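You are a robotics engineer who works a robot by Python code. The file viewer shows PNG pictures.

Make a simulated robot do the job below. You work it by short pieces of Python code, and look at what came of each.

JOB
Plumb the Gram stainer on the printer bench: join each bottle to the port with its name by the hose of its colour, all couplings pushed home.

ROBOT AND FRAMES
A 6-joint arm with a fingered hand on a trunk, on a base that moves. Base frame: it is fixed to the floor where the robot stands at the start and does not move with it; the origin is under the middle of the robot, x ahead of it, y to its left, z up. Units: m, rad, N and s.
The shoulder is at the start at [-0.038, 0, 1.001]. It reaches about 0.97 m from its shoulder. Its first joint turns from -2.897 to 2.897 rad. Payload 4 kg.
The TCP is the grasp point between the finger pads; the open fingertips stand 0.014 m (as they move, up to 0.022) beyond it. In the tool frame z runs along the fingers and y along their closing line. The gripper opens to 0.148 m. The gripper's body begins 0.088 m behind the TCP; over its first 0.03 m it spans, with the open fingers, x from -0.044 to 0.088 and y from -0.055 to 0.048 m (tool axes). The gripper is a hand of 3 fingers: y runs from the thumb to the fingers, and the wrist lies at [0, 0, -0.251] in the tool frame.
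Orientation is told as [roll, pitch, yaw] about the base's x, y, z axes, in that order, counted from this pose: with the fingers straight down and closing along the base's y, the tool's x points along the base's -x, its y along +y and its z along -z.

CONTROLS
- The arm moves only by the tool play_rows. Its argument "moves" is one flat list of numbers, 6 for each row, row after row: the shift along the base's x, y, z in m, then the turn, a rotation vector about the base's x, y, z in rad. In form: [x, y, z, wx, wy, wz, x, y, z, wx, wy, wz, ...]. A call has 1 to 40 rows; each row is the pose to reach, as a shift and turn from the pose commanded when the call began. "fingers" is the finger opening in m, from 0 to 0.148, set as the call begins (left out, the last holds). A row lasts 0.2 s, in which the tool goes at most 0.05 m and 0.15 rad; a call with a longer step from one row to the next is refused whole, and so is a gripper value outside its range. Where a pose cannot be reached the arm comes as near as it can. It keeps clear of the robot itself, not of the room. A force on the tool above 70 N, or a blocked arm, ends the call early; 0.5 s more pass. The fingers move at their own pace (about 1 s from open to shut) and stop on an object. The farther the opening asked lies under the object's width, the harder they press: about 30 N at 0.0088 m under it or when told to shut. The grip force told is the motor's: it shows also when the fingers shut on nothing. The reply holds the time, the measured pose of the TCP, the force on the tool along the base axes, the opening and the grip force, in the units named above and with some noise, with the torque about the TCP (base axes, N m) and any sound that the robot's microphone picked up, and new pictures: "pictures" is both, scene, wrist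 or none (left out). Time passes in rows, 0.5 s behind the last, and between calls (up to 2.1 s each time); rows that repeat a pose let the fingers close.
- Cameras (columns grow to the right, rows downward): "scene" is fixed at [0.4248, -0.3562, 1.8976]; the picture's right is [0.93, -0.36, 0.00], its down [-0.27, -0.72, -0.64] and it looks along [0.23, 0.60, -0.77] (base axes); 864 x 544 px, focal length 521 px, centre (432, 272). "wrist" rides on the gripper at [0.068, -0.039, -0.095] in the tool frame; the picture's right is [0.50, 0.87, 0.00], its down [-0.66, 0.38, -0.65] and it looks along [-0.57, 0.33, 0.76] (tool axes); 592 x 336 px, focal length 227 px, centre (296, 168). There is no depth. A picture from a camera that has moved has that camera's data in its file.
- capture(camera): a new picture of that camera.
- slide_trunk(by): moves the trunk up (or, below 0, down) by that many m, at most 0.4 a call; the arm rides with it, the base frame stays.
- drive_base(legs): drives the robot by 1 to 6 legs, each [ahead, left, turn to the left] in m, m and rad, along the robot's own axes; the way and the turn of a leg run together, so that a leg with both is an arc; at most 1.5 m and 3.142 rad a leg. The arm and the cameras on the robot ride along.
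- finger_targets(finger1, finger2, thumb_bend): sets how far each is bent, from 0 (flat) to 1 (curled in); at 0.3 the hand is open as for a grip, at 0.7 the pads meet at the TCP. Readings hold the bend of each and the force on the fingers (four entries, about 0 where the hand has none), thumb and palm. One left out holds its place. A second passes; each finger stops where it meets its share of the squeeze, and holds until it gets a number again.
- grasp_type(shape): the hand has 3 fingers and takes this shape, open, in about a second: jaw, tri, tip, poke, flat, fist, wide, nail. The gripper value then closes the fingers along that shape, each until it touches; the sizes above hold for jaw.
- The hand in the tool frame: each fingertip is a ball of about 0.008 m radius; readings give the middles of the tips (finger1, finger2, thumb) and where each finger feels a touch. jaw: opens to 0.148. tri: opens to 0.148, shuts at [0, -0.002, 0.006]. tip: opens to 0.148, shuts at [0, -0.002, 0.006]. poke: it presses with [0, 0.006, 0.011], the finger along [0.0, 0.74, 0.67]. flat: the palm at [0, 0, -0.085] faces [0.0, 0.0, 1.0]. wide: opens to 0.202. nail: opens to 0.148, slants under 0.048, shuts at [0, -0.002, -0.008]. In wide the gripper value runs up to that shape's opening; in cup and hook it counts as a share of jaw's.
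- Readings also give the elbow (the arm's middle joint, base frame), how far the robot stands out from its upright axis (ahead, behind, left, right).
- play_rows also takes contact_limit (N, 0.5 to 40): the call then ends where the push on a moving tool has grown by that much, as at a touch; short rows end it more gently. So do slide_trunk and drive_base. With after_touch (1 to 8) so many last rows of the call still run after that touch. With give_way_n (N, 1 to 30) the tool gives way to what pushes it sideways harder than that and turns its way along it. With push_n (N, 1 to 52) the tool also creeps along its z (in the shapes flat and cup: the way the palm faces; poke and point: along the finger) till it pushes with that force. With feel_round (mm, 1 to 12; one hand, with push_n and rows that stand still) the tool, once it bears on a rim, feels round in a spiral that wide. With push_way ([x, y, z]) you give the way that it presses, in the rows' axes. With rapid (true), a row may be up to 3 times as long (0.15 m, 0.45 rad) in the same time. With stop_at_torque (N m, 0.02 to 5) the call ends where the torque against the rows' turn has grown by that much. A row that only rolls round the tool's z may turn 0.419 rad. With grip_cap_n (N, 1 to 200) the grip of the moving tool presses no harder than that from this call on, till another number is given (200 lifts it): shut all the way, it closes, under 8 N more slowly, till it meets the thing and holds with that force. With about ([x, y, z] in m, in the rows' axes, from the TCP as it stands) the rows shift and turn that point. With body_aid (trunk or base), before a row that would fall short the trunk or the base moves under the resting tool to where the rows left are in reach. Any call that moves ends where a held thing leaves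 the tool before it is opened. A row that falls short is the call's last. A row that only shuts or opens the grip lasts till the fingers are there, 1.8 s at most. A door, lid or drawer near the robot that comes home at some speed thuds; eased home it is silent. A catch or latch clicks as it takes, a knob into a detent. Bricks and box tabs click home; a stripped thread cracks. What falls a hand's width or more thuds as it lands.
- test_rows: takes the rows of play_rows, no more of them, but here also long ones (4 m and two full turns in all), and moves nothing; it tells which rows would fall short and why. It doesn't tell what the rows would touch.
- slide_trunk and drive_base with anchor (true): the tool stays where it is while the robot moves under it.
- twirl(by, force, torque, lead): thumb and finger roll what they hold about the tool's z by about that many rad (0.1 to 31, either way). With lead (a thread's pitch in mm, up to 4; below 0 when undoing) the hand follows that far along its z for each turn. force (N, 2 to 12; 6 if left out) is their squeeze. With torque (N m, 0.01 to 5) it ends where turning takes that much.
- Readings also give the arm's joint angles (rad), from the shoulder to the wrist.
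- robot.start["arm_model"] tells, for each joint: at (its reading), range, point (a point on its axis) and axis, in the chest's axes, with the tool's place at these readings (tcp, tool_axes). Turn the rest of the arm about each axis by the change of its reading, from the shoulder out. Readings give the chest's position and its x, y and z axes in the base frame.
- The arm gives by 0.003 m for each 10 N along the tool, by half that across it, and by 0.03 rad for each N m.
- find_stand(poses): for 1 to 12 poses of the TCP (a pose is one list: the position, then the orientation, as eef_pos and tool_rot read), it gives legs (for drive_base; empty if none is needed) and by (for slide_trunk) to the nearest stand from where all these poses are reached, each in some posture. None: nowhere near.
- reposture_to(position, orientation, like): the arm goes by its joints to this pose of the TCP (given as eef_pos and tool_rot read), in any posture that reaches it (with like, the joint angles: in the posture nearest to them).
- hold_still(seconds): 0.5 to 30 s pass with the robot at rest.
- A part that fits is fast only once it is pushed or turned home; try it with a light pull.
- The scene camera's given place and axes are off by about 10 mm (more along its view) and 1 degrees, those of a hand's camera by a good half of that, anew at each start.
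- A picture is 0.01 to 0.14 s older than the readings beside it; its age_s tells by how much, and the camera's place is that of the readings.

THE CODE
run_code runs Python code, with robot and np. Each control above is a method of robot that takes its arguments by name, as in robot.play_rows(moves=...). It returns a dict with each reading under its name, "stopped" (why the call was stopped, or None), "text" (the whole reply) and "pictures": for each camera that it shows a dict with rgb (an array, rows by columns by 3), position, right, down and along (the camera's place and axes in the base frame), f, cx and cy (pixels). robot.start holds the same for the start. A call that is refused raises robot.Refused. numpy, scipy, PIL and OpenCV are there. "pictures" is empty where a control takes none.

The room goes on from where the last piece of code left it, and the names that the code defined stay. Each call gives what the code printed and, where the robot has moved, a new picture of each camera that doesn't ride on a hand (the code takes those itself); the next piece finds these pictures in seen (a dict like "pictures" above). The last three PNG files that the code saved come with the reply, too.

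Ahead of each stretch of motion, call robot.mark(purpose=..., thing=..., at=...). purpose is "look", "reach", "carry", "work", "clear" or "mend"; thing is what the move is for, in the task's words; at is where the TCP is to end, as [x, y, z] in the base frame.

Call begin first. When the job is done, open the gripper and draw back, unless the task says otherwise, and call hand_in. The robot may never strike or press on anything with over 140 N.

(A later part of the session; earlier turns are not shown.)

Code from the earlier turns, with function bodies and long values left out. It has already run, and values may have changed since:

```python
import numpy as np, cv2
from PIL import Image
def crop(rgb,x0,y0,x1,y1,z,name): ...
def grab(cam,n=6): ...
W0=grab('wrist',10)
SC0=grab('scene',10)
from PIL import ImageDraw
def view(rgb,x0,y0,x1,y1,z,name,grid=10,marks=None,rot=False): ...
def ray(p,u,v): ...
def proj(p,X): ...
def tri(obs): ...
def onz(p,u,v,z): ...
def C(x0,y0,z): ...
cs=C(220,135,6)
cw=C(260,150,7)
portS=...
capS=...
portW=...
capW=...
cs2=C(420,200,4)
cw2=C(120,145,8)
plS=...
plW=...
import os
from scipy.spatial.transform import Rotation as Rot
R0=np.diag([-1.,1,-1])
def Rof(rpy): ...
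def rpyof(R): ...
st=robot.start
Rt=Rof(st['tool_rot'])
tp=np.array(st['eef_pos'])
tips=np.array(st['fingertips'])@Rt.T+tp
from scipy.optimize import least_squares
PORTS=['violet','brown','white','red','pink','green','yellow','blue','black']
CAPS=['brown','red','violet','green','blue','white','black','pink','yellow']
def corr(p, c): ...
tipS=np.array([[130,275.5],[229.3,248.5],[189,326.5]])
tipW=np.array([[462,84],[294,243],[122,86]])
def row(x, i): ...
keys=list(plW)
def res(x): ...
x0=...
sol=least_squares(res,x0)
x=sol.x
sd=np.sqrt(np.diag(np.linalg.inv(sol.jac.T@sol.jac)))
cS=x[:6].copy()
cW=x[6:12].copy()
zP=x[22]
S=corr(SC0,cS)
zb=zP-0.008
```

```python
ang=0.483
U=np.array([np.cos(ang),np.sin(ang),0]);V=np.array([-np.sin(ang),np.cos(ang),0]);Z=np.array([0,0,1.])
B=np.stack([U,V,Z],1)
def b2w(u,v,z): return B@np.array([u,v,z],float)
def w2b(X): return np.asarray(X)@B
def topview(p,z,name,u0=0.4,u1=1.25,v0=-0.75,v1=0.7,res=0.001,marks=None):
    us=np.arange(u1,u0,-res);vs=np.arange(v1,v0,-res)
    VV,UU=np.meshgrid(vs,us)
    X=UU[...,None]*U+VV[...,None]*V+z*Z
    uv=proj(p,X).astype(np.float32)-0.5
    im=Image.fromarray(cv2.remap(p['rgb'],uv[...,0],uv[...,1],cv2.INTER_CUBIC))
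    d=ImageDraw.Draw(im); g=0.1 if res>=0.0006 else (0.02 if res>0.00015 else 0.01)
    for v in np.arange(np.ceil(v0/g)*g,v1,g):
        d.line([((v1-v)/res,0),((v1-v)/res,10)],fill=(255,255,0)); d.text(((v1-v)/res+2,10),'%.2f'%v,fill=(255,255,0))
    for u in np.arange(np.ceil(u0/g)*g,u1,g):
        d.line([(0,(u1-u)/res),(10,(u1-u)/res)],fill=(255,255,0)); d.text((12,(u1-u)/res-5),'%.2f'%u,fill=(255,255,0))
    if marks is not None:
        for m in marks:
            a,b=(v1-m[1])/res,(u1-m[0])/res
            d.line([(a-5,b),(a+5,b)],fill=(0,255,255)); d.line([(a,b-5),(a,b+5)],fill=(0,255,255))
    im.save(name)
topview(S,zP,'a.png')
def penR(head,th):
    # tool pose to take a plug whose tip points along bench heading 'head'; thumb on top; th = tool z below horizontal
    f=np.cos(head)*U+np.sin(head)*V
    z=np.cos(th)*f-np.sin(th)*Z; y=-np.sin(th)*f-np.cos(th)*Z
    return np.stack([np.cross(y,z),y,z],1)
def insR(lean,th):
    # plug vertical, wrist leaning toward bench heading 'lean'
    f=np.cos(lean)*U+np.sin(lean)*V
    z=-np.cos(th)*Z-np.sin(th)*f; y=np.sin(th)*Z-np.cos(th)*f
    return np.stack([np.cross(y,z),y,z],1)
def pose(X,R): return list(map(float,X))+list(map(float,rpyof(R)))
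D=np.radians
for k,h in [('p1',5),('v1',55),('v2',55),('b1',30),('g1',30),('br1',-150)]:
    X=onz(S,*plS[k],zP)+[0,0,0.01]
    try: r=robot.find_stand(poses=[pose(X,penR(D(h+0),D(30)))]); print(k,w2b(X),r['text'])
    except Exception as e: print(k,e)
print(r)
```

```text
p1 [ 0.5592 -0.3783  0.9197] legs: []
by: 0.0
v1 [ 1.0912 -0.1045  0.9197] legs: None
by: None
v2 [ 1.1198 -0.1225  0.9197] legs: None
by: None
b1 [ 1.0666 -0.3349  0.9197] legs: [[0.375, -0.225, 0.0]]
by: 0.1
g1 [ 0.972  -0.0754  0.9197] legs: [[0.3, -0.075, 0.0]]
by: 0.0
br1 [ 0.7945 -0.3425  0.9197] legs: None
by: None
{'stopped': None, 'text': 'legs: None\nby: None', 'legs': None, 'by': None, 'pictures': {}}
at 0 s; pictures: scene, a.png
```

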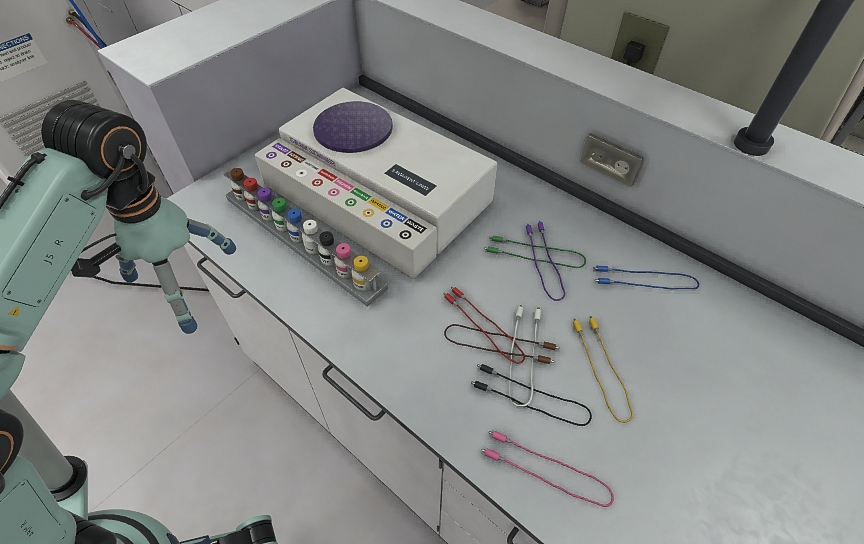

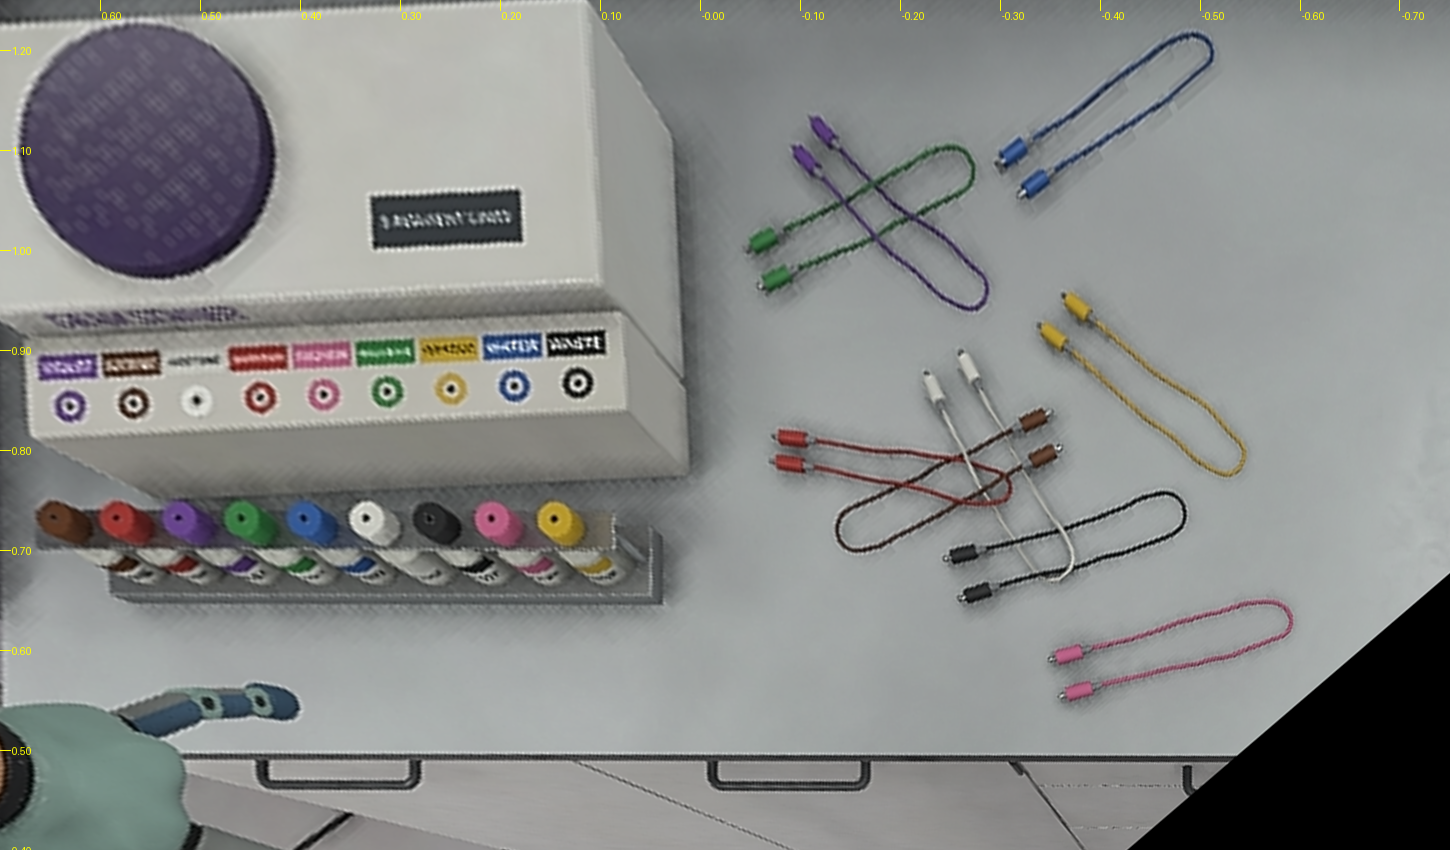

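```python
for n,uv,z in [('ledge FL',cs(210,118),1.017),('ledge FR',cs(1158,688),1.017),('ledge BR',cs(1296,552),1.017),('ledge FR bottom',cs(1165,858),0.902),('body FR bot',cs(1310,712),0.902),('body BR bot',(494,200),0.902),('rack FR',cs(878,1018),0.902),('rack BR',cs(1006,915),0.902),('wall corner',(362,85),0.902),('wall front',(172,194),0.902)]:
    print(n,w2b(onz(S,*uv,z)))
for z in (1.04,1.05,1.06,1.07): print(z,w2b(onz(S,*cs(1305,490),z)),w2b(onz(S,496,162,z)))
for z in (0.1,0.2,0.3): print('base',z,onz(S,272,518,z),onz(S,240,525,z),onz(S,130,512,z),onz(S,70,480,z))
view(SC0['rgb'],0,340,320,544,4,'a.png',grid=20)
AM=robot.start['arm_model']
idx=[0,1,3,4,5,6]
Q0=np.array(AM['at'])[idx]; LIM=np.array(AM['range'])[idx]; PT=np.array(AM['point'])[idx]; AX=np.array(AM['axis'])[idx]; AX=AX/np.linalg.norm(AX,axis=1)[:,None]
TA=np.array(AM['tool_axes']).T; Uu,_,Vt=np.linalg.svd(TA); TA=Uu@Vt; TCP0=np.array(AM['tcp'])
def rv(a,t):
    K=np.array([[0,-a[2],a[1]],[a[2],0,-a[0]],[-a[1],a[0],0]]); return np.eye(3)+np.sin(t)*K+(1-np.cos(t))*K@K
def fk(q,ch):
    R=ch[1].copy();t=ch[0].copy();pts=[];axs=[]
    for i in range(6):
        pts.append(R@PT[i]+t);axs.append(R@AX[i])
        Ri=rv(AX[i],q[i]-Q0[i]); t=t+R@(PT[i]-Ri@PT[i]); R=R@Ri
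    return R@TCP0+t,R@TA,np.array(pts),np.array(axs)
def ik(X,R,q0,ch,it=40):
    q=np.array(q0,float)
    for k in range(it):
        p,Rc,pts,axs=fk(q,ch)
        e=np.r_[X-p,0.3*Rot.from_matrix(R@Rc.T).as_rotvec()]
        if np.linalg.norm(e)<1e-5: break
        J=np.vstack([np.cross(axs,p-pts).T,0.3*axs.T])
        dq=J.T@np.linalg.solve(J@J.T+1e-5*np.eye(6),e)
        m=np.abs(dq).max()
        q=q+dq*min(1,0.4/m)
    return q,np.linalg.norm(e)
def chest(r): return (np.array(r['chest position'],float),np.array(r['chest axes'],float).T)
def qof(r): return np.array(r['joint angles'])[idx]
CH0=chest(st); print(fk(qof(st),CH0)[:3])
print(robot.test_rows(moves=[0.7,0,-0.2,0,0,0])['text'])
print(robot.test_rows(moves=[0.42,-0.2,-0.4,0,0,0])['text'])
```

```text
ledge FL [0.7489 0.5389 1.017 ]
ledge FR [0.774  0.0103 1.017 ]
ledge BR [0.8602 0.0165 1.017 ]
ledge FR bottom [0.7819 0.0167 0.902 ]
body FR bot [0.8788 0.0225 0.902 ]
body BR bot [1.1261 0.032  0.902 ]
rack FR [0.6516 0.0481 0.902 ]
rack BR [0.7196 0.0451 0.902 ]
wall corner [1.286  0.7038 0.902 ]
wall front [0.5657 0.7117 0.902 ]
1.04 [0.8702 0.021  1.04  ] [1.1136 0.034  1.04  ]
1.05 [0.8626 0.0147 1.05  ] [1.1031 0.0275 1.05  ]
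1.06 [0.8549 0.0084 1.06  ] [1.0925 0.0211 1.06  ]
1.07 [0.8472 0.0022 1.07  ] [1.082  0.0147 1.07  ]
base 0.1 [0.1294 0.2274 0.1   ] [0.0318 0.2441 0.1   ] [-0.288   0.4126  0.1   ] [-0.4683  0.591   0.1   ]
base 0.2 [0.1463 0.1952 0.2   ] [0.0541 0.2109 0.2   ] [-0.2478  0.37    0.2   ] [-0.418   0.5384  0.2   ]
base 0.3 [0.1632 0.1629 0.3   ] [0.0765 0.1778 0.3   ] [-0.2076  0.3274  0.3   ] [-0.3677  0.4858  0.3   ]
(array([0.2691, 0.2163, 1.2837]), array([[-1.    ,  0.0006,  0.0006],
       [ 0.0006,  1.    , -0.0008],
       [-0.0006, -0.0008, -1.    ]]), array([[-0.0704, -0.0005,  0.8367],
       [-0.0376, -0.0005,  1.0009],
       [ 0.0448,  0.0093,  1.368 ],
       [ 0.1123,  0.066 ,  1.4449],
       [ 0.269 ,  0.2165,  1.5344],
       [ 0.2691,  0.2164,  1.4644]]))
would fall short: row 1 (row 1: joint 5 at its end (1 is at the shoulder); short by 0.547 m and 0.0 rad; no clear posture reaches the last pose from here; it does with the base 0.45 m ahead and 0.0 to the left and the trunk moved by 0.15; with body_aid the robot looks for a place from which the rows are in reach)
fingertips at the last pose, as now bent (base frame): [[0.898, 0.258, 1.078], [1.04, 0.258, 1.078], [0.969, 0.135, 1.078]]
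would fall short: row 1 (row 1: the arm is stretched; short by 0.027 m and 0.0 rad; the last pose is in reach with the trunk moved by 0.1 m; with body_aid the robot looks for a place from which the rows are in reach)
fingertips at the last pose, as now bent (base frame): [[0.618, 0.058, 0.878], [0.76, 0.058, 0.878], [0.689, -0.065, 0.878]]
at 0 s; pictures: scene, a.png
```

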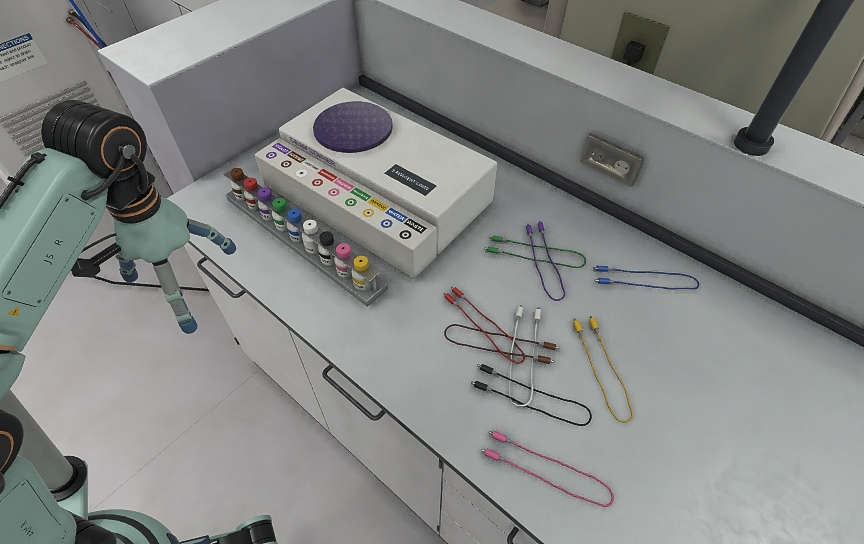

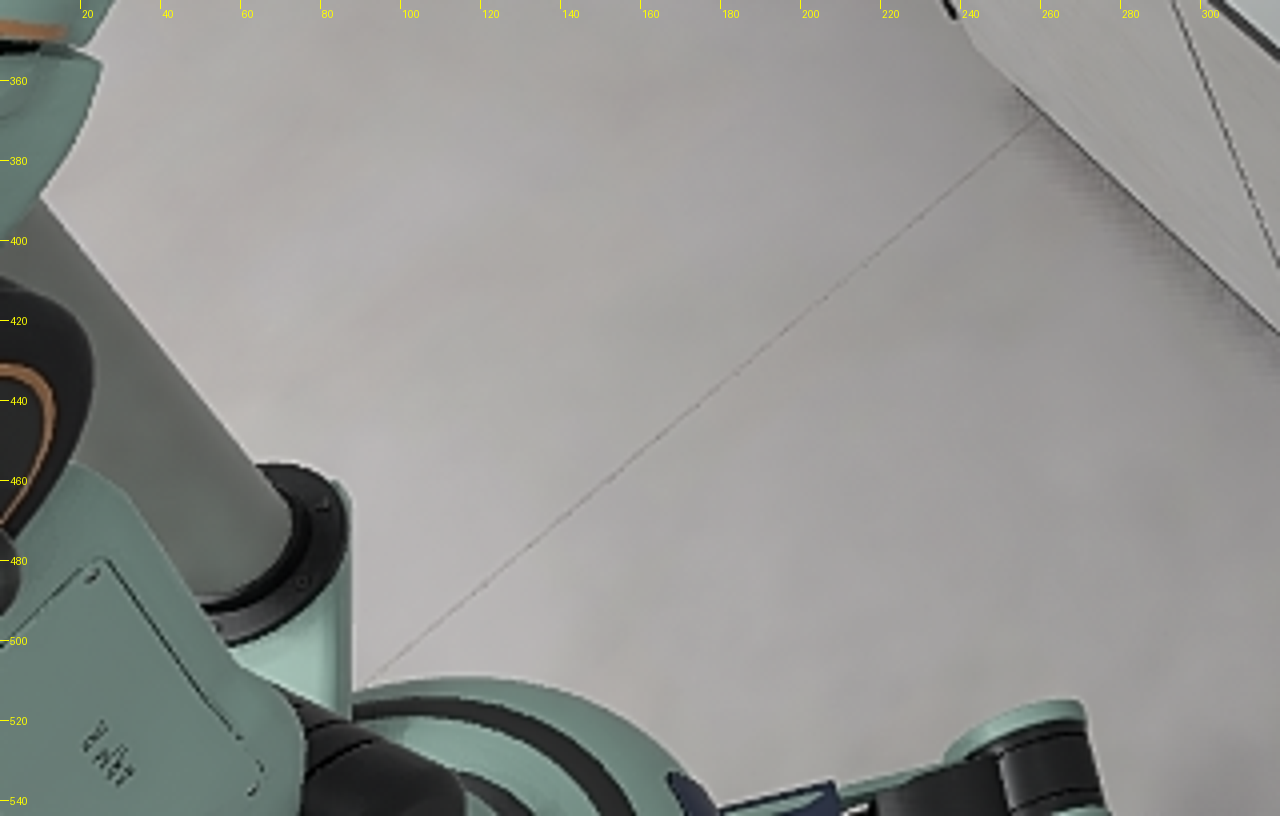

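```python
from scipy.spatial.transform import Slerp
LOG=[]   # (reading, wrist cam pose)
last=dict(st)
def camM(p):
    M=np.stack([p['right'],p['down'],p['along']],1).astype(float); a,_,b=np.linalg.svd(M); return a@b
# nominal mount, refined from readings later
MR=Rt.T@camM(W0); MP=Rt.T@(W0['position']-tp)
def tool_from_cam(p):
    R=camM(p)@MR.T; return np.array(p['position'],float)-R@MP,R
def wcap(): return robot.capture(camera='wrist')['pictures']['wrist']
def now(): return tool_from_cam(wcap())
def after(r,quiet=False):
    global last
    last=r; w=wcap(); LOG.append(({k:v for k,v in r.items() if k!='pictures'},{k:v for k,v in w.items() if k!='rgb'}))
    if not quiet:
        p,R=tool_from_cam(w)
        print('t',r['clock'],'stop:',r['stopped'],'| uvz',w2b(p),'F',w2b(r['force']).round(1),'w',r['width'],'gf',r['gripper_force'],'ff',r['finger forces'],'q',qof(r).round(2))
        for l in r['text'].split('\n'):
            if any(s in l.lower() for s in ('sound','click','thud','heard','short','touch','felt','left the','slid')): print('   >',l)
    return r
def rowsfrom(poses,p0,R0_):
    return np.array([np.r_[p-p0,Rot.from_matrix(R@R0_.T).as_rotvec()] for p,R in poses])
def unwrap_rows(rows):
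    rows=rows.copy(); prev=np.zeros(3)
    for r in rows:
        w=r[3:];n=np.linalg.norm(w)
        if n>1e-6:
            alt=w*(1-2*np.pi/n)
            if np.linalg.norm(alt-prev)<np.linalg.norm(w-prev): r[3:]=alt
        prev=r[3:].copy()
    return rows
def dense(way,blend=0.25,n=60):
    # polyline of poses with rounded corners, dense samples
    P=[];Rs=[]
    for (a,Ra),(b,Rb) in zip(way[:-1],way[1:]):
        L=max(np.linalg.norm(b-a)/0.05,Rot.from_matrix(Rb@Ra.T).magnitude()/0.15); m=max(2,int(L*20))
        w=Rot.from_matrix(Rb@Ra.T).as_rotvec()
        for s in np.arange(m)/m: P.append(a+s*(b-a));Rs.append(Rot.from_rotvec(w*s).as_matrix()@Ra)
    P.append(way[-1][0]);Rs.append(way[-1][1]);P=np.array(P);Rs=np.array(Rs)
    h=int(blend*60);N=len(P);P2=P.copy();R2=Rs.copy()
    for i in range(N):
        k=min(h,i,N-1-i)
        if k>0:
            P2[i]=P[i-k:i+k+1].mean(0);a,_,b=np.linalg.svd(Rs[i-k:i+k+1].mean(0));R2[i]=a@b
    return P2,R2
def timed(P,Rs,v=0.042,w=0.135,ramp=3,endv=0.25):
    d=np.maximum(np.linalg.norm(np.diff(P,axis=0),axis=1)/v,Rot.from_matrix(Rs[1:]@Rs[:-1].transpose(0,2,1)).magnitude()/w)
    s=np.r_[0,np.cumsum(d)];L=s[-1]
    for n in range(1,400):
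        k=np.arange(n); sp=np.minimum(1,np.minimum((k+1)/(ramp+0.),endv+(n-1-k)/(ramp+0.)))
        if sp.sum()>=L: break
    ss=np.cumsum(sp)/sp.sum()*L;out=[]
    for t in ss:
        i=min(np.searchsorted(s,t,side='right')-1,len(s)-2);f=0 if d[i]<1e-12 else min(1,(t-s[i])/d[i])
        out.append((P[i]+f*(P[i+1]-P[i]),Rot.from_rotvec(f*Rot.from_matrix(Rs[i+1]@Rs[i].T).as_rotvec()).as_matrix()@Rs[i]))
    return out
def track(poses,q0,ch):
    Q=[];E=[];q=q0
    for p,R in poses:
        q,e=ik(p,R,q,ch);Q.append(q);E.append(e)
    return np.array(Q),np.array(E)
BOX=[(0.496,1.29,-1.5,0.72,0,0.902),(0.645,0.72,0.04,0.585,0.9,1.005),(0.755,0.87,0.01,0.55,0.9,1.017),(0.845,1.13,0.015,0.56,0.9,1.06),(0.55,1.4,0.70,0.9,0,1.25),(1.27,1.5,-1.5,0.9,0,1.25)]
EXTRA=[]
def boxd(X):
    x=w2b(X);return np.min([np.linalg.norm(np.maximum(0,np.maximum(np.array(b[0::2])-x,x-np.array(b[1::2]))),axis=-1) for b in BOX+EXTRA],0)
HS=[((0,-0.030,-0.098),0.021),((0.026,0.018,-0.098),0.021),((-0.026,0.018,-0.098),0.021),((0,0,-0.115),0.045),((0.072,-0.041,-0.102),0.024),((0,0,-0.17),0.042),((0,0,-0.21),0.05),((0,0,-0.251),0.065)]
def clear(q,ch):
    p,R,pts,_=fk(q,ch)
    c=[(p+R@np.array(a),r) for a,r in HS]+[(pts[2]+s*(pts[4]-pts[2]),0.06) for s in (0,.25,.5,.75)]
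    d=boxd(np.array([a for a,r in c]))-np.array([r for a,r in c]);return d.min(),int(d.argmin())
def report(poses,q0,ch):
    Q,E=track(poses,q0,ch);m=np.minimum(Q-LIM[:,0],LIM[:,1]-Q).min(0);cl=[clear(q,ch) for q in Q];i=int(np.argmin([c[0] for c in cl]))
    st_=np.abs(np.diff(np.vstack([q0,Q]),axis=0)).max()
    print('rows',len(poses),'err %.4f'%E.max(),'margin',m.round(2),'min|j6| %.2f'%np.abs(Q[:,4]).min(),'maxstep %.2f'%st_,'clear %.3f (part %d,row %d)'%(cl[i][0],cl[i][1],i),'qend',Q[-1].round(2))
    return E.max()<1e-3 and m.min()>0.02 and cl[i][0]>0 and st_<0.6,Q
def sols(X,R,ch):
    out=[];x=ch[1].T@(X-0.251*R[:,2]-ch[0]);j1=-np.arctan2(x[1],x[0]-0.03)
    for j5 in (-2,0,2):
        for j6 in (-1.2,1.2):
            for j7 in (-2,0,2):
                q,e=ik(X,R,[j1,0.6,1.1,j5,j6,j7],ch)
                q=(q+np.pi)%(2*np.pi)-np.pi
                if e<1e-4 and q[2]>0 and not any(np.abs(q-o).max()<0.01 for o in out): out.append(q)
    return [q for q in out if (q>LIM[:,0]).all() and (q<LIM[:,1]).all()]
def chest_at(u,v,h=ang,rel=None):
    rel=REL if rel is None else rel
    Rz=rv(Z,h);return (b2w(u,v,0)+Rz@rel[0],Rz@rel[1])
REL=(CH0[0]+[0.02,0,0.12],CH0[1])
for sv in (-0.55,-0.42,-0.3,-0.2):
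    ch=chest_at(0.17,sv);print('stand',sv)
    print(' pick',sols(b2w(0.56,-0.378,0.92),penR(D(103),D(30)),ch))
    for lean in (180,210,240,270): print(' ins',lean,sols(b2w(0.6825,0.14,1.04),insR(D(lean),D(30)),ch))
```

```text
stand -0.55
 pick [array([ 0.0844,  0.6085,  1.9621, -2.0411, -1.2067, -2.7652]), array([0.0843, 0.6083, 1.962 , 1.1006, 1.2068, 0.3768])]
 ins 180 []
 ins 210 []
 ins 240 []
 ins 270 []
stand -0.42
 pick [array([ 0.3507,  0.6578,  1.8578, -2.251 , -1.362 , -2.8024]), array([0.3506, 0.6576, 1.8577, 0.8907, 1.3622, 0.3396])]
 ins 180 [array([-0.9869,  0.9402,  0.6744,  2.4983, -1.1632, -2.0034]), array([-0.987 ,  0.9396,  0.6758, -0.6434,  1.1626,  1.1389])]
 ins 210 [array([-0.9103,  0.7539,  1.0151, -0.4594,  0.7931,  0.5873]), array([-0.9101,  0.7543,  1.0143,  2.6825, -0.7935, -2.5547])]
 ins 240 [array([-0.8082,  0.7317,  1.0294, -0.0013,  0.7373, -0.2848])]
 ins 270 [array([-0.7228,  0.8718,  0.7349, -2.8359, -1.0608,  2.1551]), array([-0.723 ,  0.8713,  0.7357,  0.3058,  1.0604, -0.9864])]
stand -0.3
 pick [array([ 0.5589,  0.758 ,  1.6472, -2.4119, -1.5327, -2.8132]), array([0.5588, 0.7577, 1.6472, 0.7299, 1.5329, 0.3287])]
 ins 180 [array([-0.8717,  0.5799,  1.331 ,  2.4133, -0.8618, -1.8864]), array([-0.8717,  0.5797,  1.3317, -0.7285,  0.8616,  1.2557])]
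 ins 210 [array([-0.7735,  0.4816,  1.4846,  2.6792, -0.5586, -2.6018]), array([-0.7737,  0.4814,  1.4851, -0.4627,  0.5583,  0.5403])]
 ins 240 [array([-0.6554,  0.4853,  1.4518,  0.1675,  0.5732, -0.5495])]
 ins 270 [array([-0.5684,  0.5955,  1.2327, -2.7099, -0.9086,  1.8881]), array([-0.5686,  0.5952,  1.2331,  0.4317,  0.9084, -1.2533])]
stand -0.2
 pick [array([ 0.6997,  0.8871,  1.3775, -2.5092, -1.7057, -2.8039]), array([0.6996, 0.8868, 1.3776, 0.6326, 1.7058, 0.338 ])]
 ins 180 [array([-0.7434,  0.387 ,  1.6441,  2.3678, -0.6934, -1.8928]), array([-0.7435,  0.3868,  1.6447, -0.7741,  0.6932,  1.2493])]
 ins 210 [array([-0.6227,  0.317 ,  1.7394,  2.7825, -0.4209, -2.7913]), array([-0.6229,  0.3169,  1.7399, -0.3595,  0.4207,  0.3509])]
 ins 240 [array([-0.4927,  0.3435,  1.6727, -2.7708, -0.5365,  2.2778]), array([-0.493 ,  0.3433,  1.6729,  0.3707,  0.5364, -0.8634])]
 ins 270 [array([-0.4111,  0.4595,  1.4569, -2.6195, -0.8993,  1.6667]), array([-0.4114,  0.4592,  1.4571,  0.5221,  0.8992, -1.4746])]
at 0 s; pictures: none, as the robot has not moved
```

```python
def leg_to(u,v,h=ang):
    x,y,t=last['robot x, y, heading'];d=(rv(Z,-t)@(b2w(u,v,0)-np.array([x,y,0])))[:2];dt=h-t
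    if abs(dt)<0.02: return [float(d[0]),float(d[1]),0.0]
    Vm=np.array([[np.sin(dt),-(1-np.cos(dt))],[1-np.cos(dt),np.sin(dt)]])/dt
    a=np.linalg.solve(Vm,d);return [float(a[0]),float(a[1]),float(dt)]
robot.mark(purpose='reach',thing='pink hose, first coupling',at=b2w(0.56,-0.378,0.92).tolist())
r=after(robot.slide_trunk(by=0.12)); print(r['text'])
W1=grab('wrist',8); S1=grab('scene',4)
lg=leg_to(0.16,-0.22);print(lg)
r=after(robot.drive_base(legs=[lg])); print(r['text'])
W2=grab('wrist',8); S2=grab('scene',4)
print(w2b(np.r_[r['robot x, y, heading'][:2],0]))
view(W1['rgb'],0,0,592,336,2,'a.png',grid=20);view(W2['rgb'],0,0,592,336,2,'b.png',grid=20)
```

```text
t 2.0 stop: None | uvz [0.3378 0.0671 1.4041] F [-0.6  0.2 -0.3] w 0.148 gf 0.0 ff [0.1, 0.0, 0.0, 0.0, 0.0, 0.0] q [-0.78 -0.05  1.12 -0.11  1.96 -0.83]
clock: 2.0
eef_pos: [0.2668, 0.2174, 1.4036]
tool_rot: [-0.002, 0.0, 0.0]
force: [-0.6, -0.1, -0.3]
torque: [0.0, -0.05, 0.0]
width: 0.148
gripper_force: 0.0
shape: jaw
bend: [0.3, 0.3, 0.3]
finger forces: [0.1, 0.0, 0.0, 0.0, 0.0, 0.0]
fingertips: [[0.071, 0.0413, 0.0057], [-0.072, 0.0416, 0.0062], [0.0007, -0.0818, 0.0056]]
joint angles: [-0.784, -0.047, 0.0, 1.124, -0.106, 1.962, -0.833]
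elbow: [0.0413, 0.014, 1.4865]
trunk travel left (down, up): [-0.27, 0.047]
robot x, y, heading: [-0.0014, 0.0006, 0.0]
stands out: [0.35, 0.284, 0.33, 0.26]
chest position: [-0.0571, 0.0002, 1.1217]
chest axes: [[0.9903, 0.0, -0.1389], [0.0, 1.0, -0.0001], [0.1389, 0.0001, 0.9903]]
[0.21123509479526975, -0.17799270255165123, 0.483]
t 4.3 stop: None | uvz [ 0.4286 -0.0011  1.4026] F [-0.9 -0.6 -0.7] w 0.148 gf 0.1 ff [0.0, 0.0, 0.1, 0.0, 0.0, 0.0] q [-0.78 -0.04  1.12 -0.11  1.96 -0.83]
clock: 4.3
eef_pos: [0.3793, 0.1986, 1.4043]
tool_rot: [0.0, 0.0, 0.49]
force: [-0.5, -0.9, -0.7]
torque: [0.0, -0.03, 0.0]
width: 0.148
gripper_force: 0.1
shape: jaw
bend: [0.3, 0.3, 0.3]
finger forces: [0.0, 0.0, 0.1, 0.0, 0.0, 0.0]
fingertips: [[0.071, 0.0413, 0.0057], [-0.072, 0.0416, 0.0062], [0.0007, -0.0818, 0.0056]]
joint angles: [-0.784, -0.045, 0.0, 1.122, -0.106, 1.963, -0.833]
elbow: [0.2737, -0.0876, 1.4877]
trunk travel left (down, up): [-0.267, 0.049]
robot x, y, heading: [0.2469, -0.1206, 0.492]
stands out: [0.351, 0.284, 0.331, 0.26]
chest position: [0.1951, -0.1451, 1.1214]
chest axes: [[0.8739, 0.4657, -0.1392], [-0.4704, 0.8825, -0.0008], [0.1225, 0.0661, 0.9903]]
[ 0.1626 -0.2215  0.    ]
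at 4 s; pictures: scene, a.png, b.png
```

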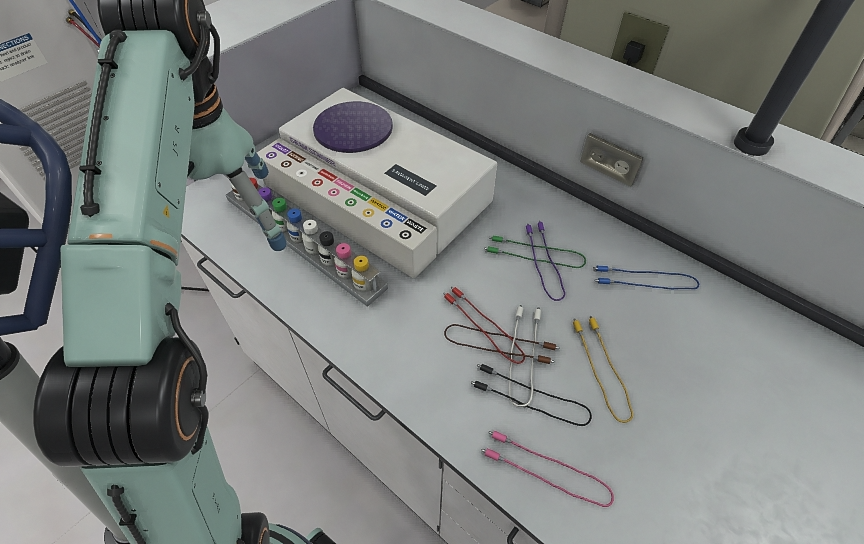

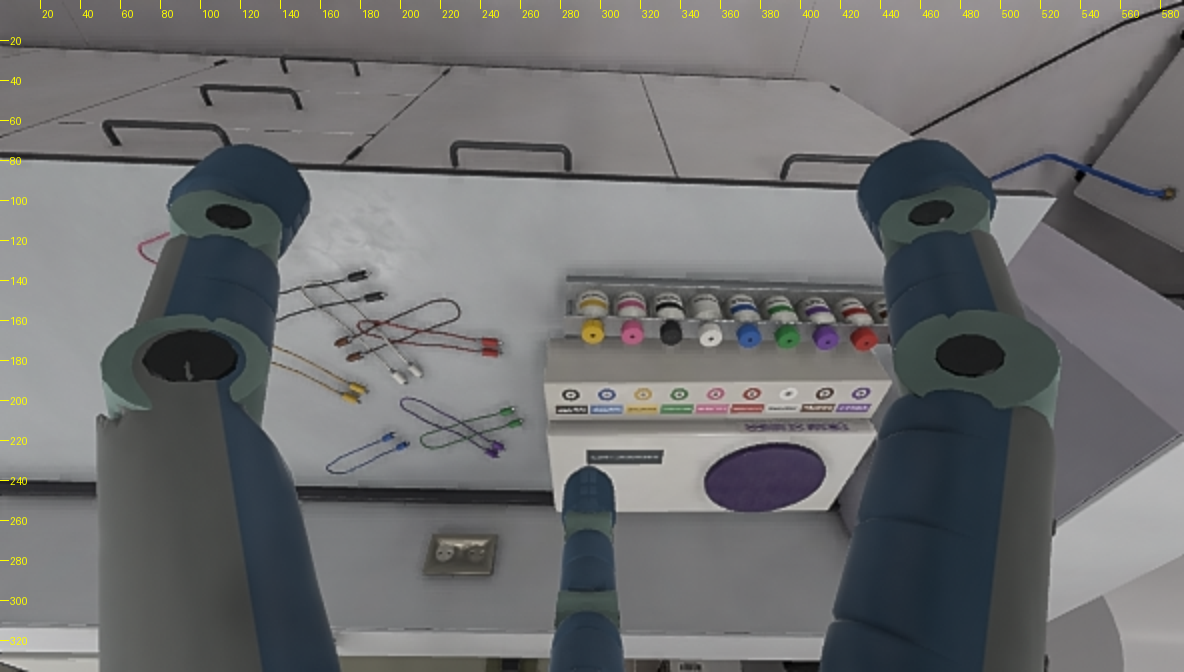

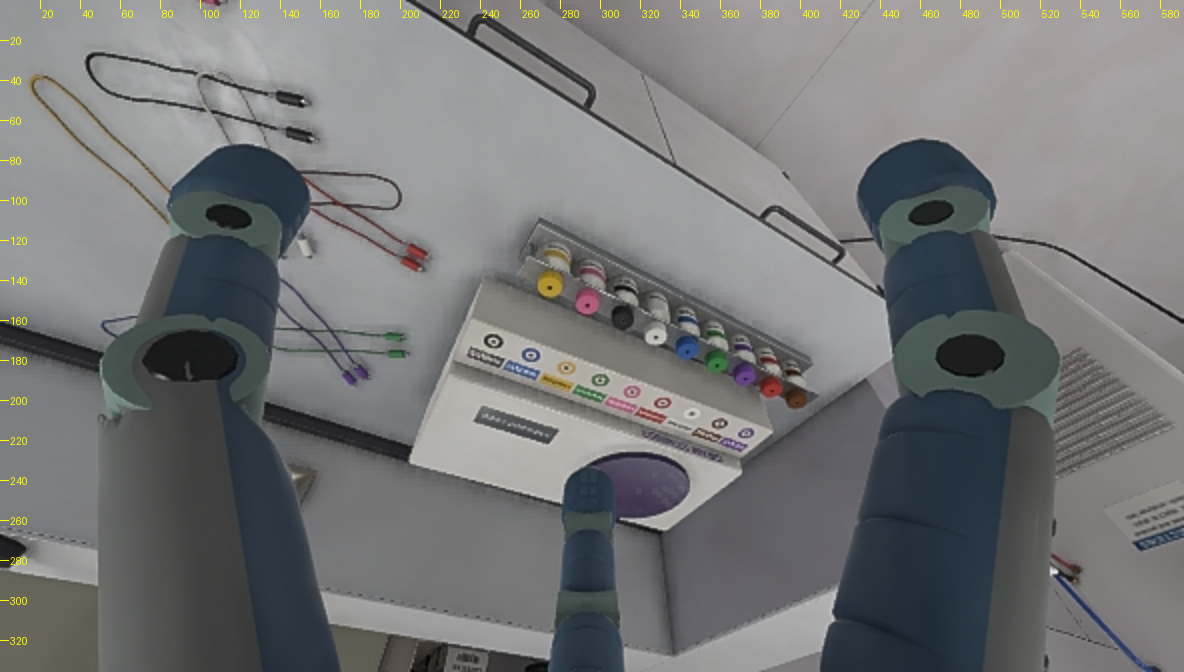

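```python
def jpath(qs,ch,n=80,blend=12):
    Q=np.vstack([np.linspace(a,b,n,endpoint=False) for a,b in zip(qs[:-1],qs[1:])]+[qs[-1][None]])
    Q2=Q.copy();N=len(Q)
    for i in range(N):
        k=min(blend,i,N-1-i);Q2[i]=Q[i-k:i+k+1].mean(0)
    F=[fk(q,ch)[:2] for q in Q2];return np.array([f[0] for f in F]),np.array([f[1] for f in F])
def fixends(P,Rs,a,b):
    # remove model error at both ends
    s=np.linspace(0,1,len(P))[:,None]
    P2=P+(1-s)*(a[0]-P[0])+s*(b[0]-P[-1])
    w0=Rot.from_matrix(a[1]@Rs[0].T).as_rotvec();w1=Rot.from_matrix(b[1]@Rs[-1].T).as_rotvec()
    return P2,Rot.from_rotvec((1-s)*w0+s*w1).as_matrix()@Rs
def play(poses,start=None,quiet=False,**kw):
    p0,R0_=now() if start is None else start
    out=None
    n=len(poses);k=int(np.ceil(n/40));cuts=np.linspace(0,n,k+1).round().astype(int)
    for a,b in zip(cuts[:-1],cuts[1:]):
        rows=rowsfrom(poses[a:b],p0,R0_)
        out=after(robot.play_rows(moves=rows.ravel().tolist(),**kw),quiet)
        if out['stopped']: break
        p0,R0_=poses[b-1];kw.pop('fingers',None)
    return out
a=onz(S,*cs2(251,1001),zP);b=onz(S,*cs2(335,1040),zP);d=w2b(a-b);hd=np.arctan2(d[1],d[0]);print(np.degrees(hd),np.linalg.norm(d))
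Xp=onz(S,*plS['p1'],zP);f=np.cos(hd)*U+np.sin(hd)*V
Rg=penR(hd,D(30));Xh=Xp-0.035*f+0.055*Z
ch=chest(last);q0=qof(last);cur=now()
qg=[q for q in sols(Xh,Rg,ch) if q[4]>0][0]
P,Rs=fixends(*jpath([q0,qg],ch),cur,(Xh,Rg));poses=timed(P,Rs)
ok,Q=report(poses,q0,ch);print(w2b(np.array([p for p,R in poses]))[::3])
print(robot.test_rows(moves=rowsfrom(poses,*cur).ravel().tolist())['text'])
```

```text
105.03161760108699 0.042265799577008746
rows 24 err 0.0000 margin [2.1  1.14 1.1  2.26 0.05 2.19] min|j6| 1.84 maxstep 0.07 clear 0.075 (part 1,row 23) qend [0.7  0.92 1.22 0.61 1.84 0.44]
[[ 0.4355 -0.0015  1.3953]
 [ 0.4887 -0.0154  1.3364]
 [ 0.5411 -0.0526  1.2698]
 [ 0.5808 -0.1072  1.2047]
 [ 0.6048 -0.1737  1.1424]
 [ 0.6121 -0.2468  1.0835]
 [ 0.6025 -0.3218  1.0284]
 [ 0.5779 -0.3927  0.9784]]
every row is in reach
fingertips at the last pose, as now bent (base frame): [[0.757, -0.065, 0.927], [0.653, -0.161, 0.927], [0.663, -0.067, 1.033]]
at 4 s; pictures: scene
```

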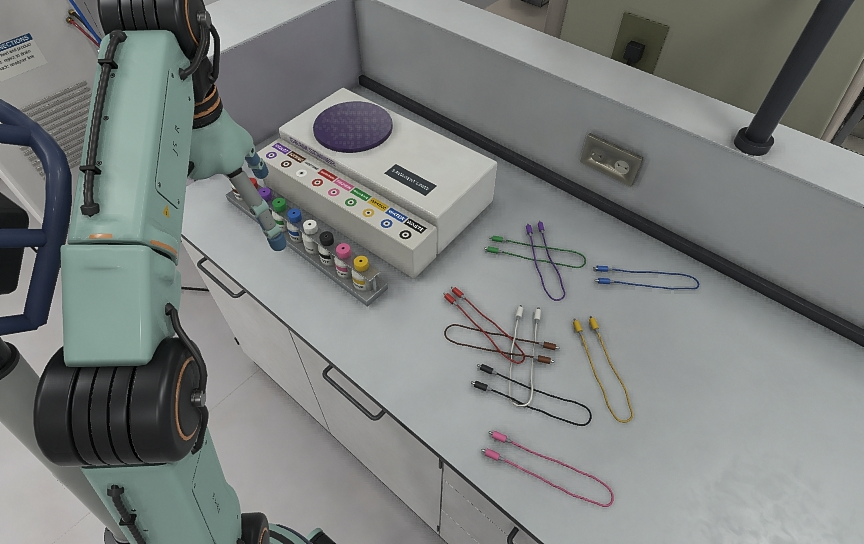

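```python
r=play(poses,fingers=0.03); print(r['text'])
W3=grab('wrist',6); S3=grab('scene',4)
p,R=now();tipsW=np.array(r['fingertips'])@R.T+p
view(W3['rgb'],0,0,592,336,2.4,'a.png',grid=20,marks=proj(corr(W3,cW),np.vstack([tipsW,Xp,a,b])))
view(S3['rgb'],420,370,660,544,5,'b.png',grid=20,marks=proj(corr(S3,cS),tipsW))
```

```text
t 9.6 stop: None | uvz [ 0.5679 -0.4141  0.9672] F [-0.5 -0.7 -0.8] w 0.0294 gf 0.2 ff [0.0, 0.1, 0.1, 0.0, 0.1, 0.0] q [0.7  0.92 1.22 0.6  1.84 0.44]
clock: 9.6
eef_pos: [0.6942, -0.1017, 0.9649]
tool_rot: [-1.047, 0.001, -2.394]
force: [-0.1, -0.8, -0.8]
torque: [-0.04, 0.0, 0.01]
width: 0.0294
gripper_force: 0.2
shape: jaw
bend: [0.62, 0.62, 0.62]
finger forces: [0.0, 0.1, 0.1, 0.0, 0.1, 0.0]
fingertips: [[0.02, 0.0108, 0.0059], [-0.0188, 0.0109, 0.0054], [0.0, -0.0228, 0.0058]]
joint angles: [0.695, 0.922, 0.0, 1.218, 0.604, 1.838, 0.44]
elbow: [0.5615, -0.1872, 1.2778]
joints allow a turn about the tool's z of: [2.443, -3.316]
trunk travel left (down, up): [-0.267, 0.049]
robot x, y, heading: [0.2451, -0.1237, 0.486]
stands out: [0.522, 0.283, 0.33, 0.467]
chest position: [0.1952, -0.147, 1.1211]
chest axes: [[0.8737, 0.466, -0.1398], [-0.4707, 0.8823, -0.0001], [0.1233, 0.0658, 0.9902]]
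at 10 s; pictures: scene, a.png, b.png
```

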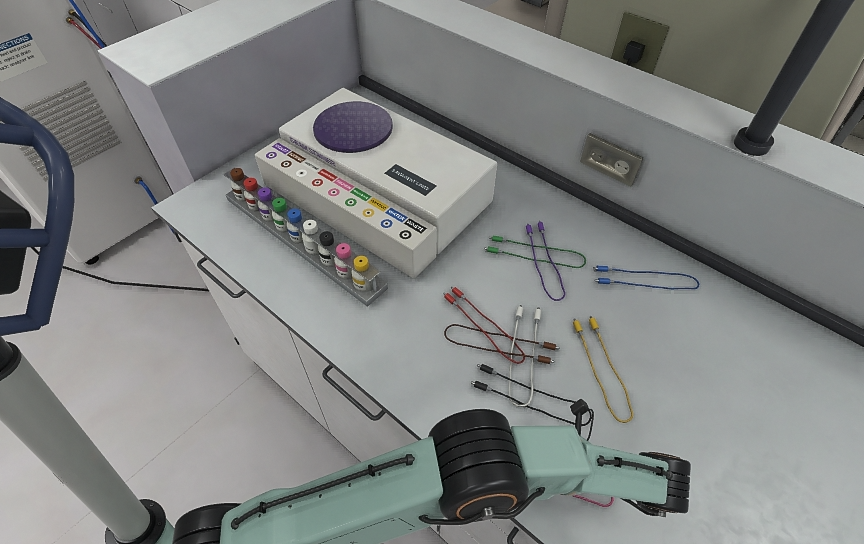

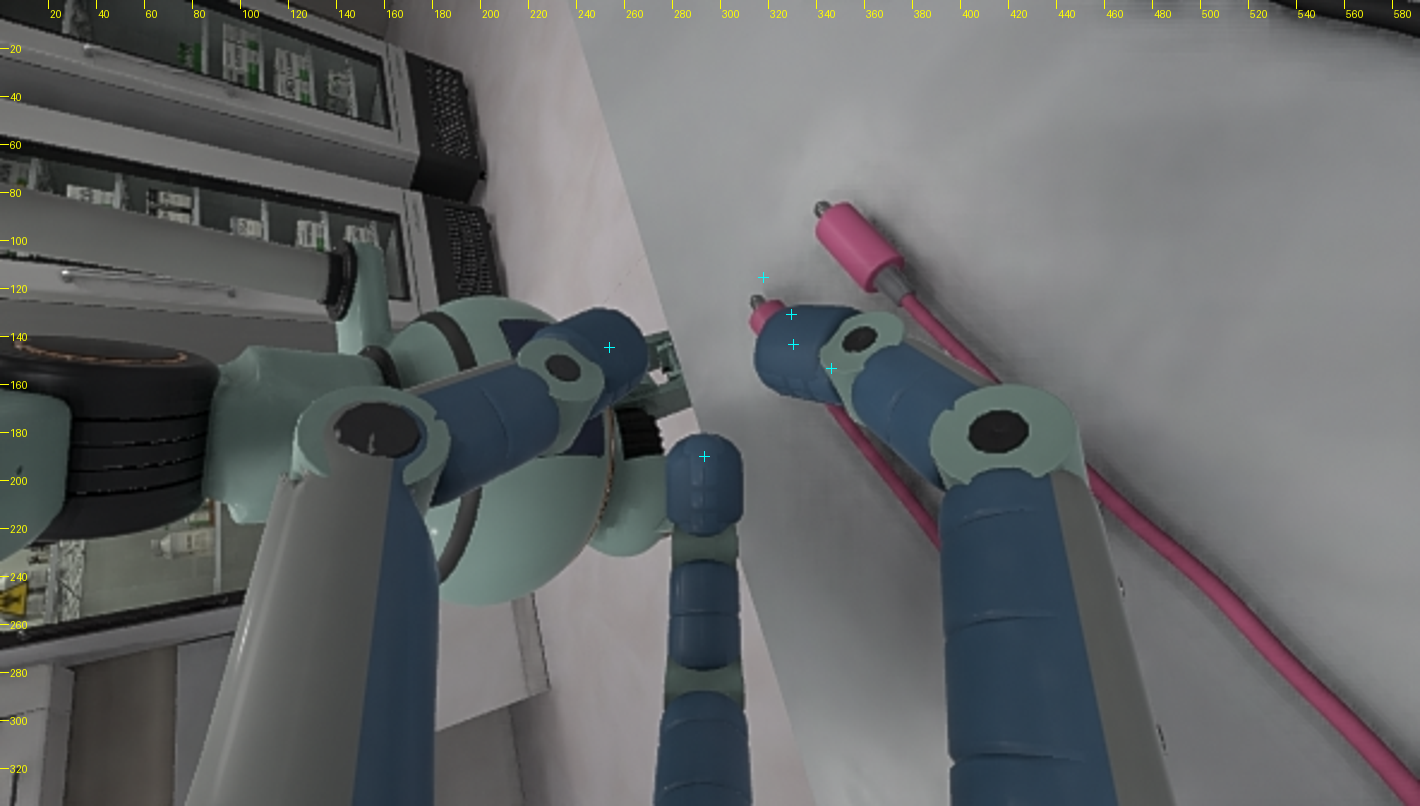

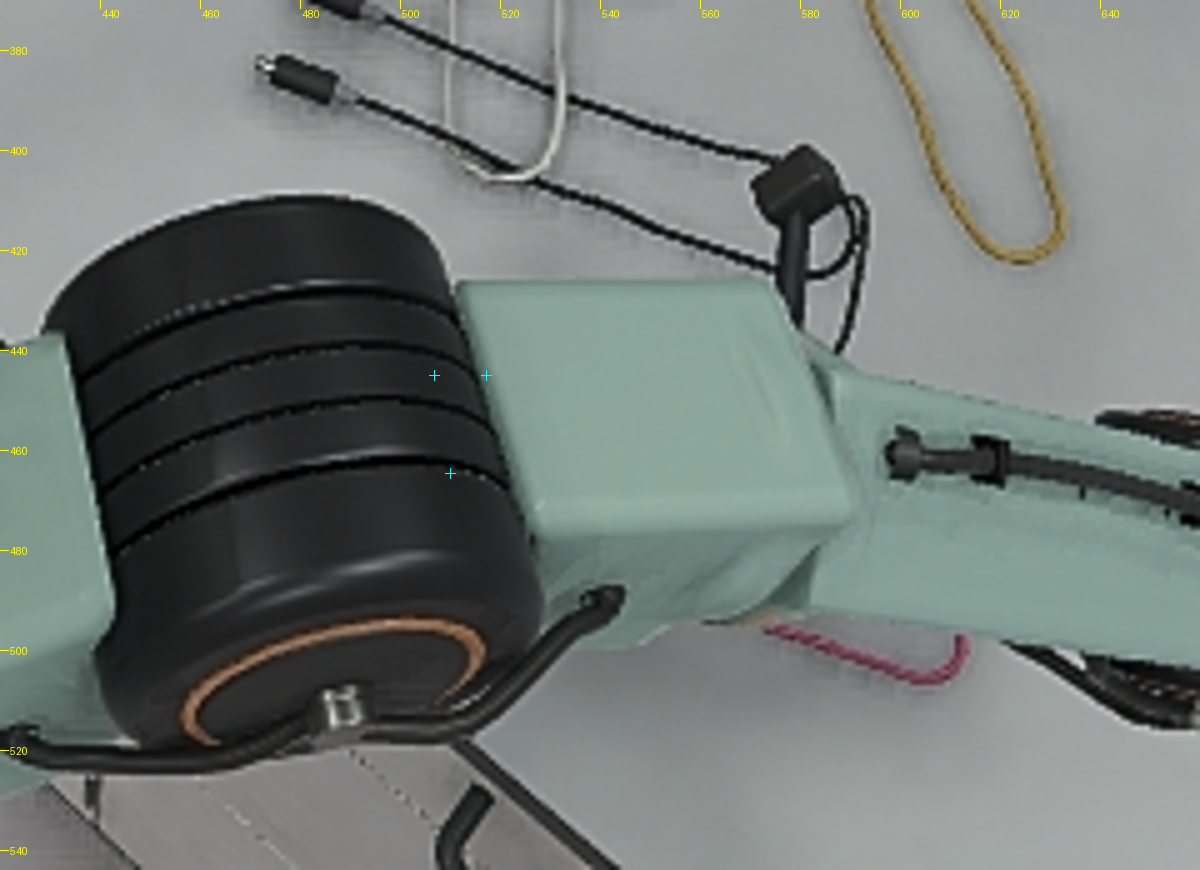

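```python
view(W3['rgb'],300,70,420,170,10,'a.png',grid=10)
for rr,w in LOG:
    R=Rof(rr['tool_rot']);print(R.T@(w['position']-np.array(rr['eef_pos'])),Rot.from_matrix(R.T@camM(w)@MR.T).as_rotvec())
view(W2['rgb'],230,120,410,230,7,'b.png',grid=10)
view(W1['rgb'],270,145,450,215,7,'c.png',grid=10)
def toolcam(c=None):
    M=MR;p={'position':MP,'right':M[:,0],'down':M[:,1],'along':M[:,2],'f':227.3,'cx':296.,'cy':168.}
    return corr(p,cW if c is None else c)
TC=toolcam()
er=np.array([np.cos(D(30)),np.sin(D(30)),0]);et=np.array([np.sin(D(30)),-np.cos(D(30)),0])
for n,uv in [('PIP',(416,179.5)),('DIP',(358.3,141)),('PIP open',(485,177.5)),('DIP open',(465,106))]:
    o,d=ray(TC,*uv);X=o+d*(0.009-o@et)/(d@et);print(n,X@er,X[2])
```

```text
[ 0.0669 -0.0383 -0.094 ] [0.0011 0.0006 0.0002]
[ 0.0677 -0.0377 -0.0918] [ 0.0041 -0.0004  0.0014]
[ 0.0678 -0.0381 -0.0963] [0.0016 0.003  0.0037]
PIP 0.04804062094139167 -0.04071625224230437
DIP 0.036401088145690264 -0.012220406878862888
PIP open 0.06228160929579959 -0.04738541373370896
DIP open 0.0725171804694049 -0.018141498104140508
at 10 s; pictures: a.png, b.png, c.png
```

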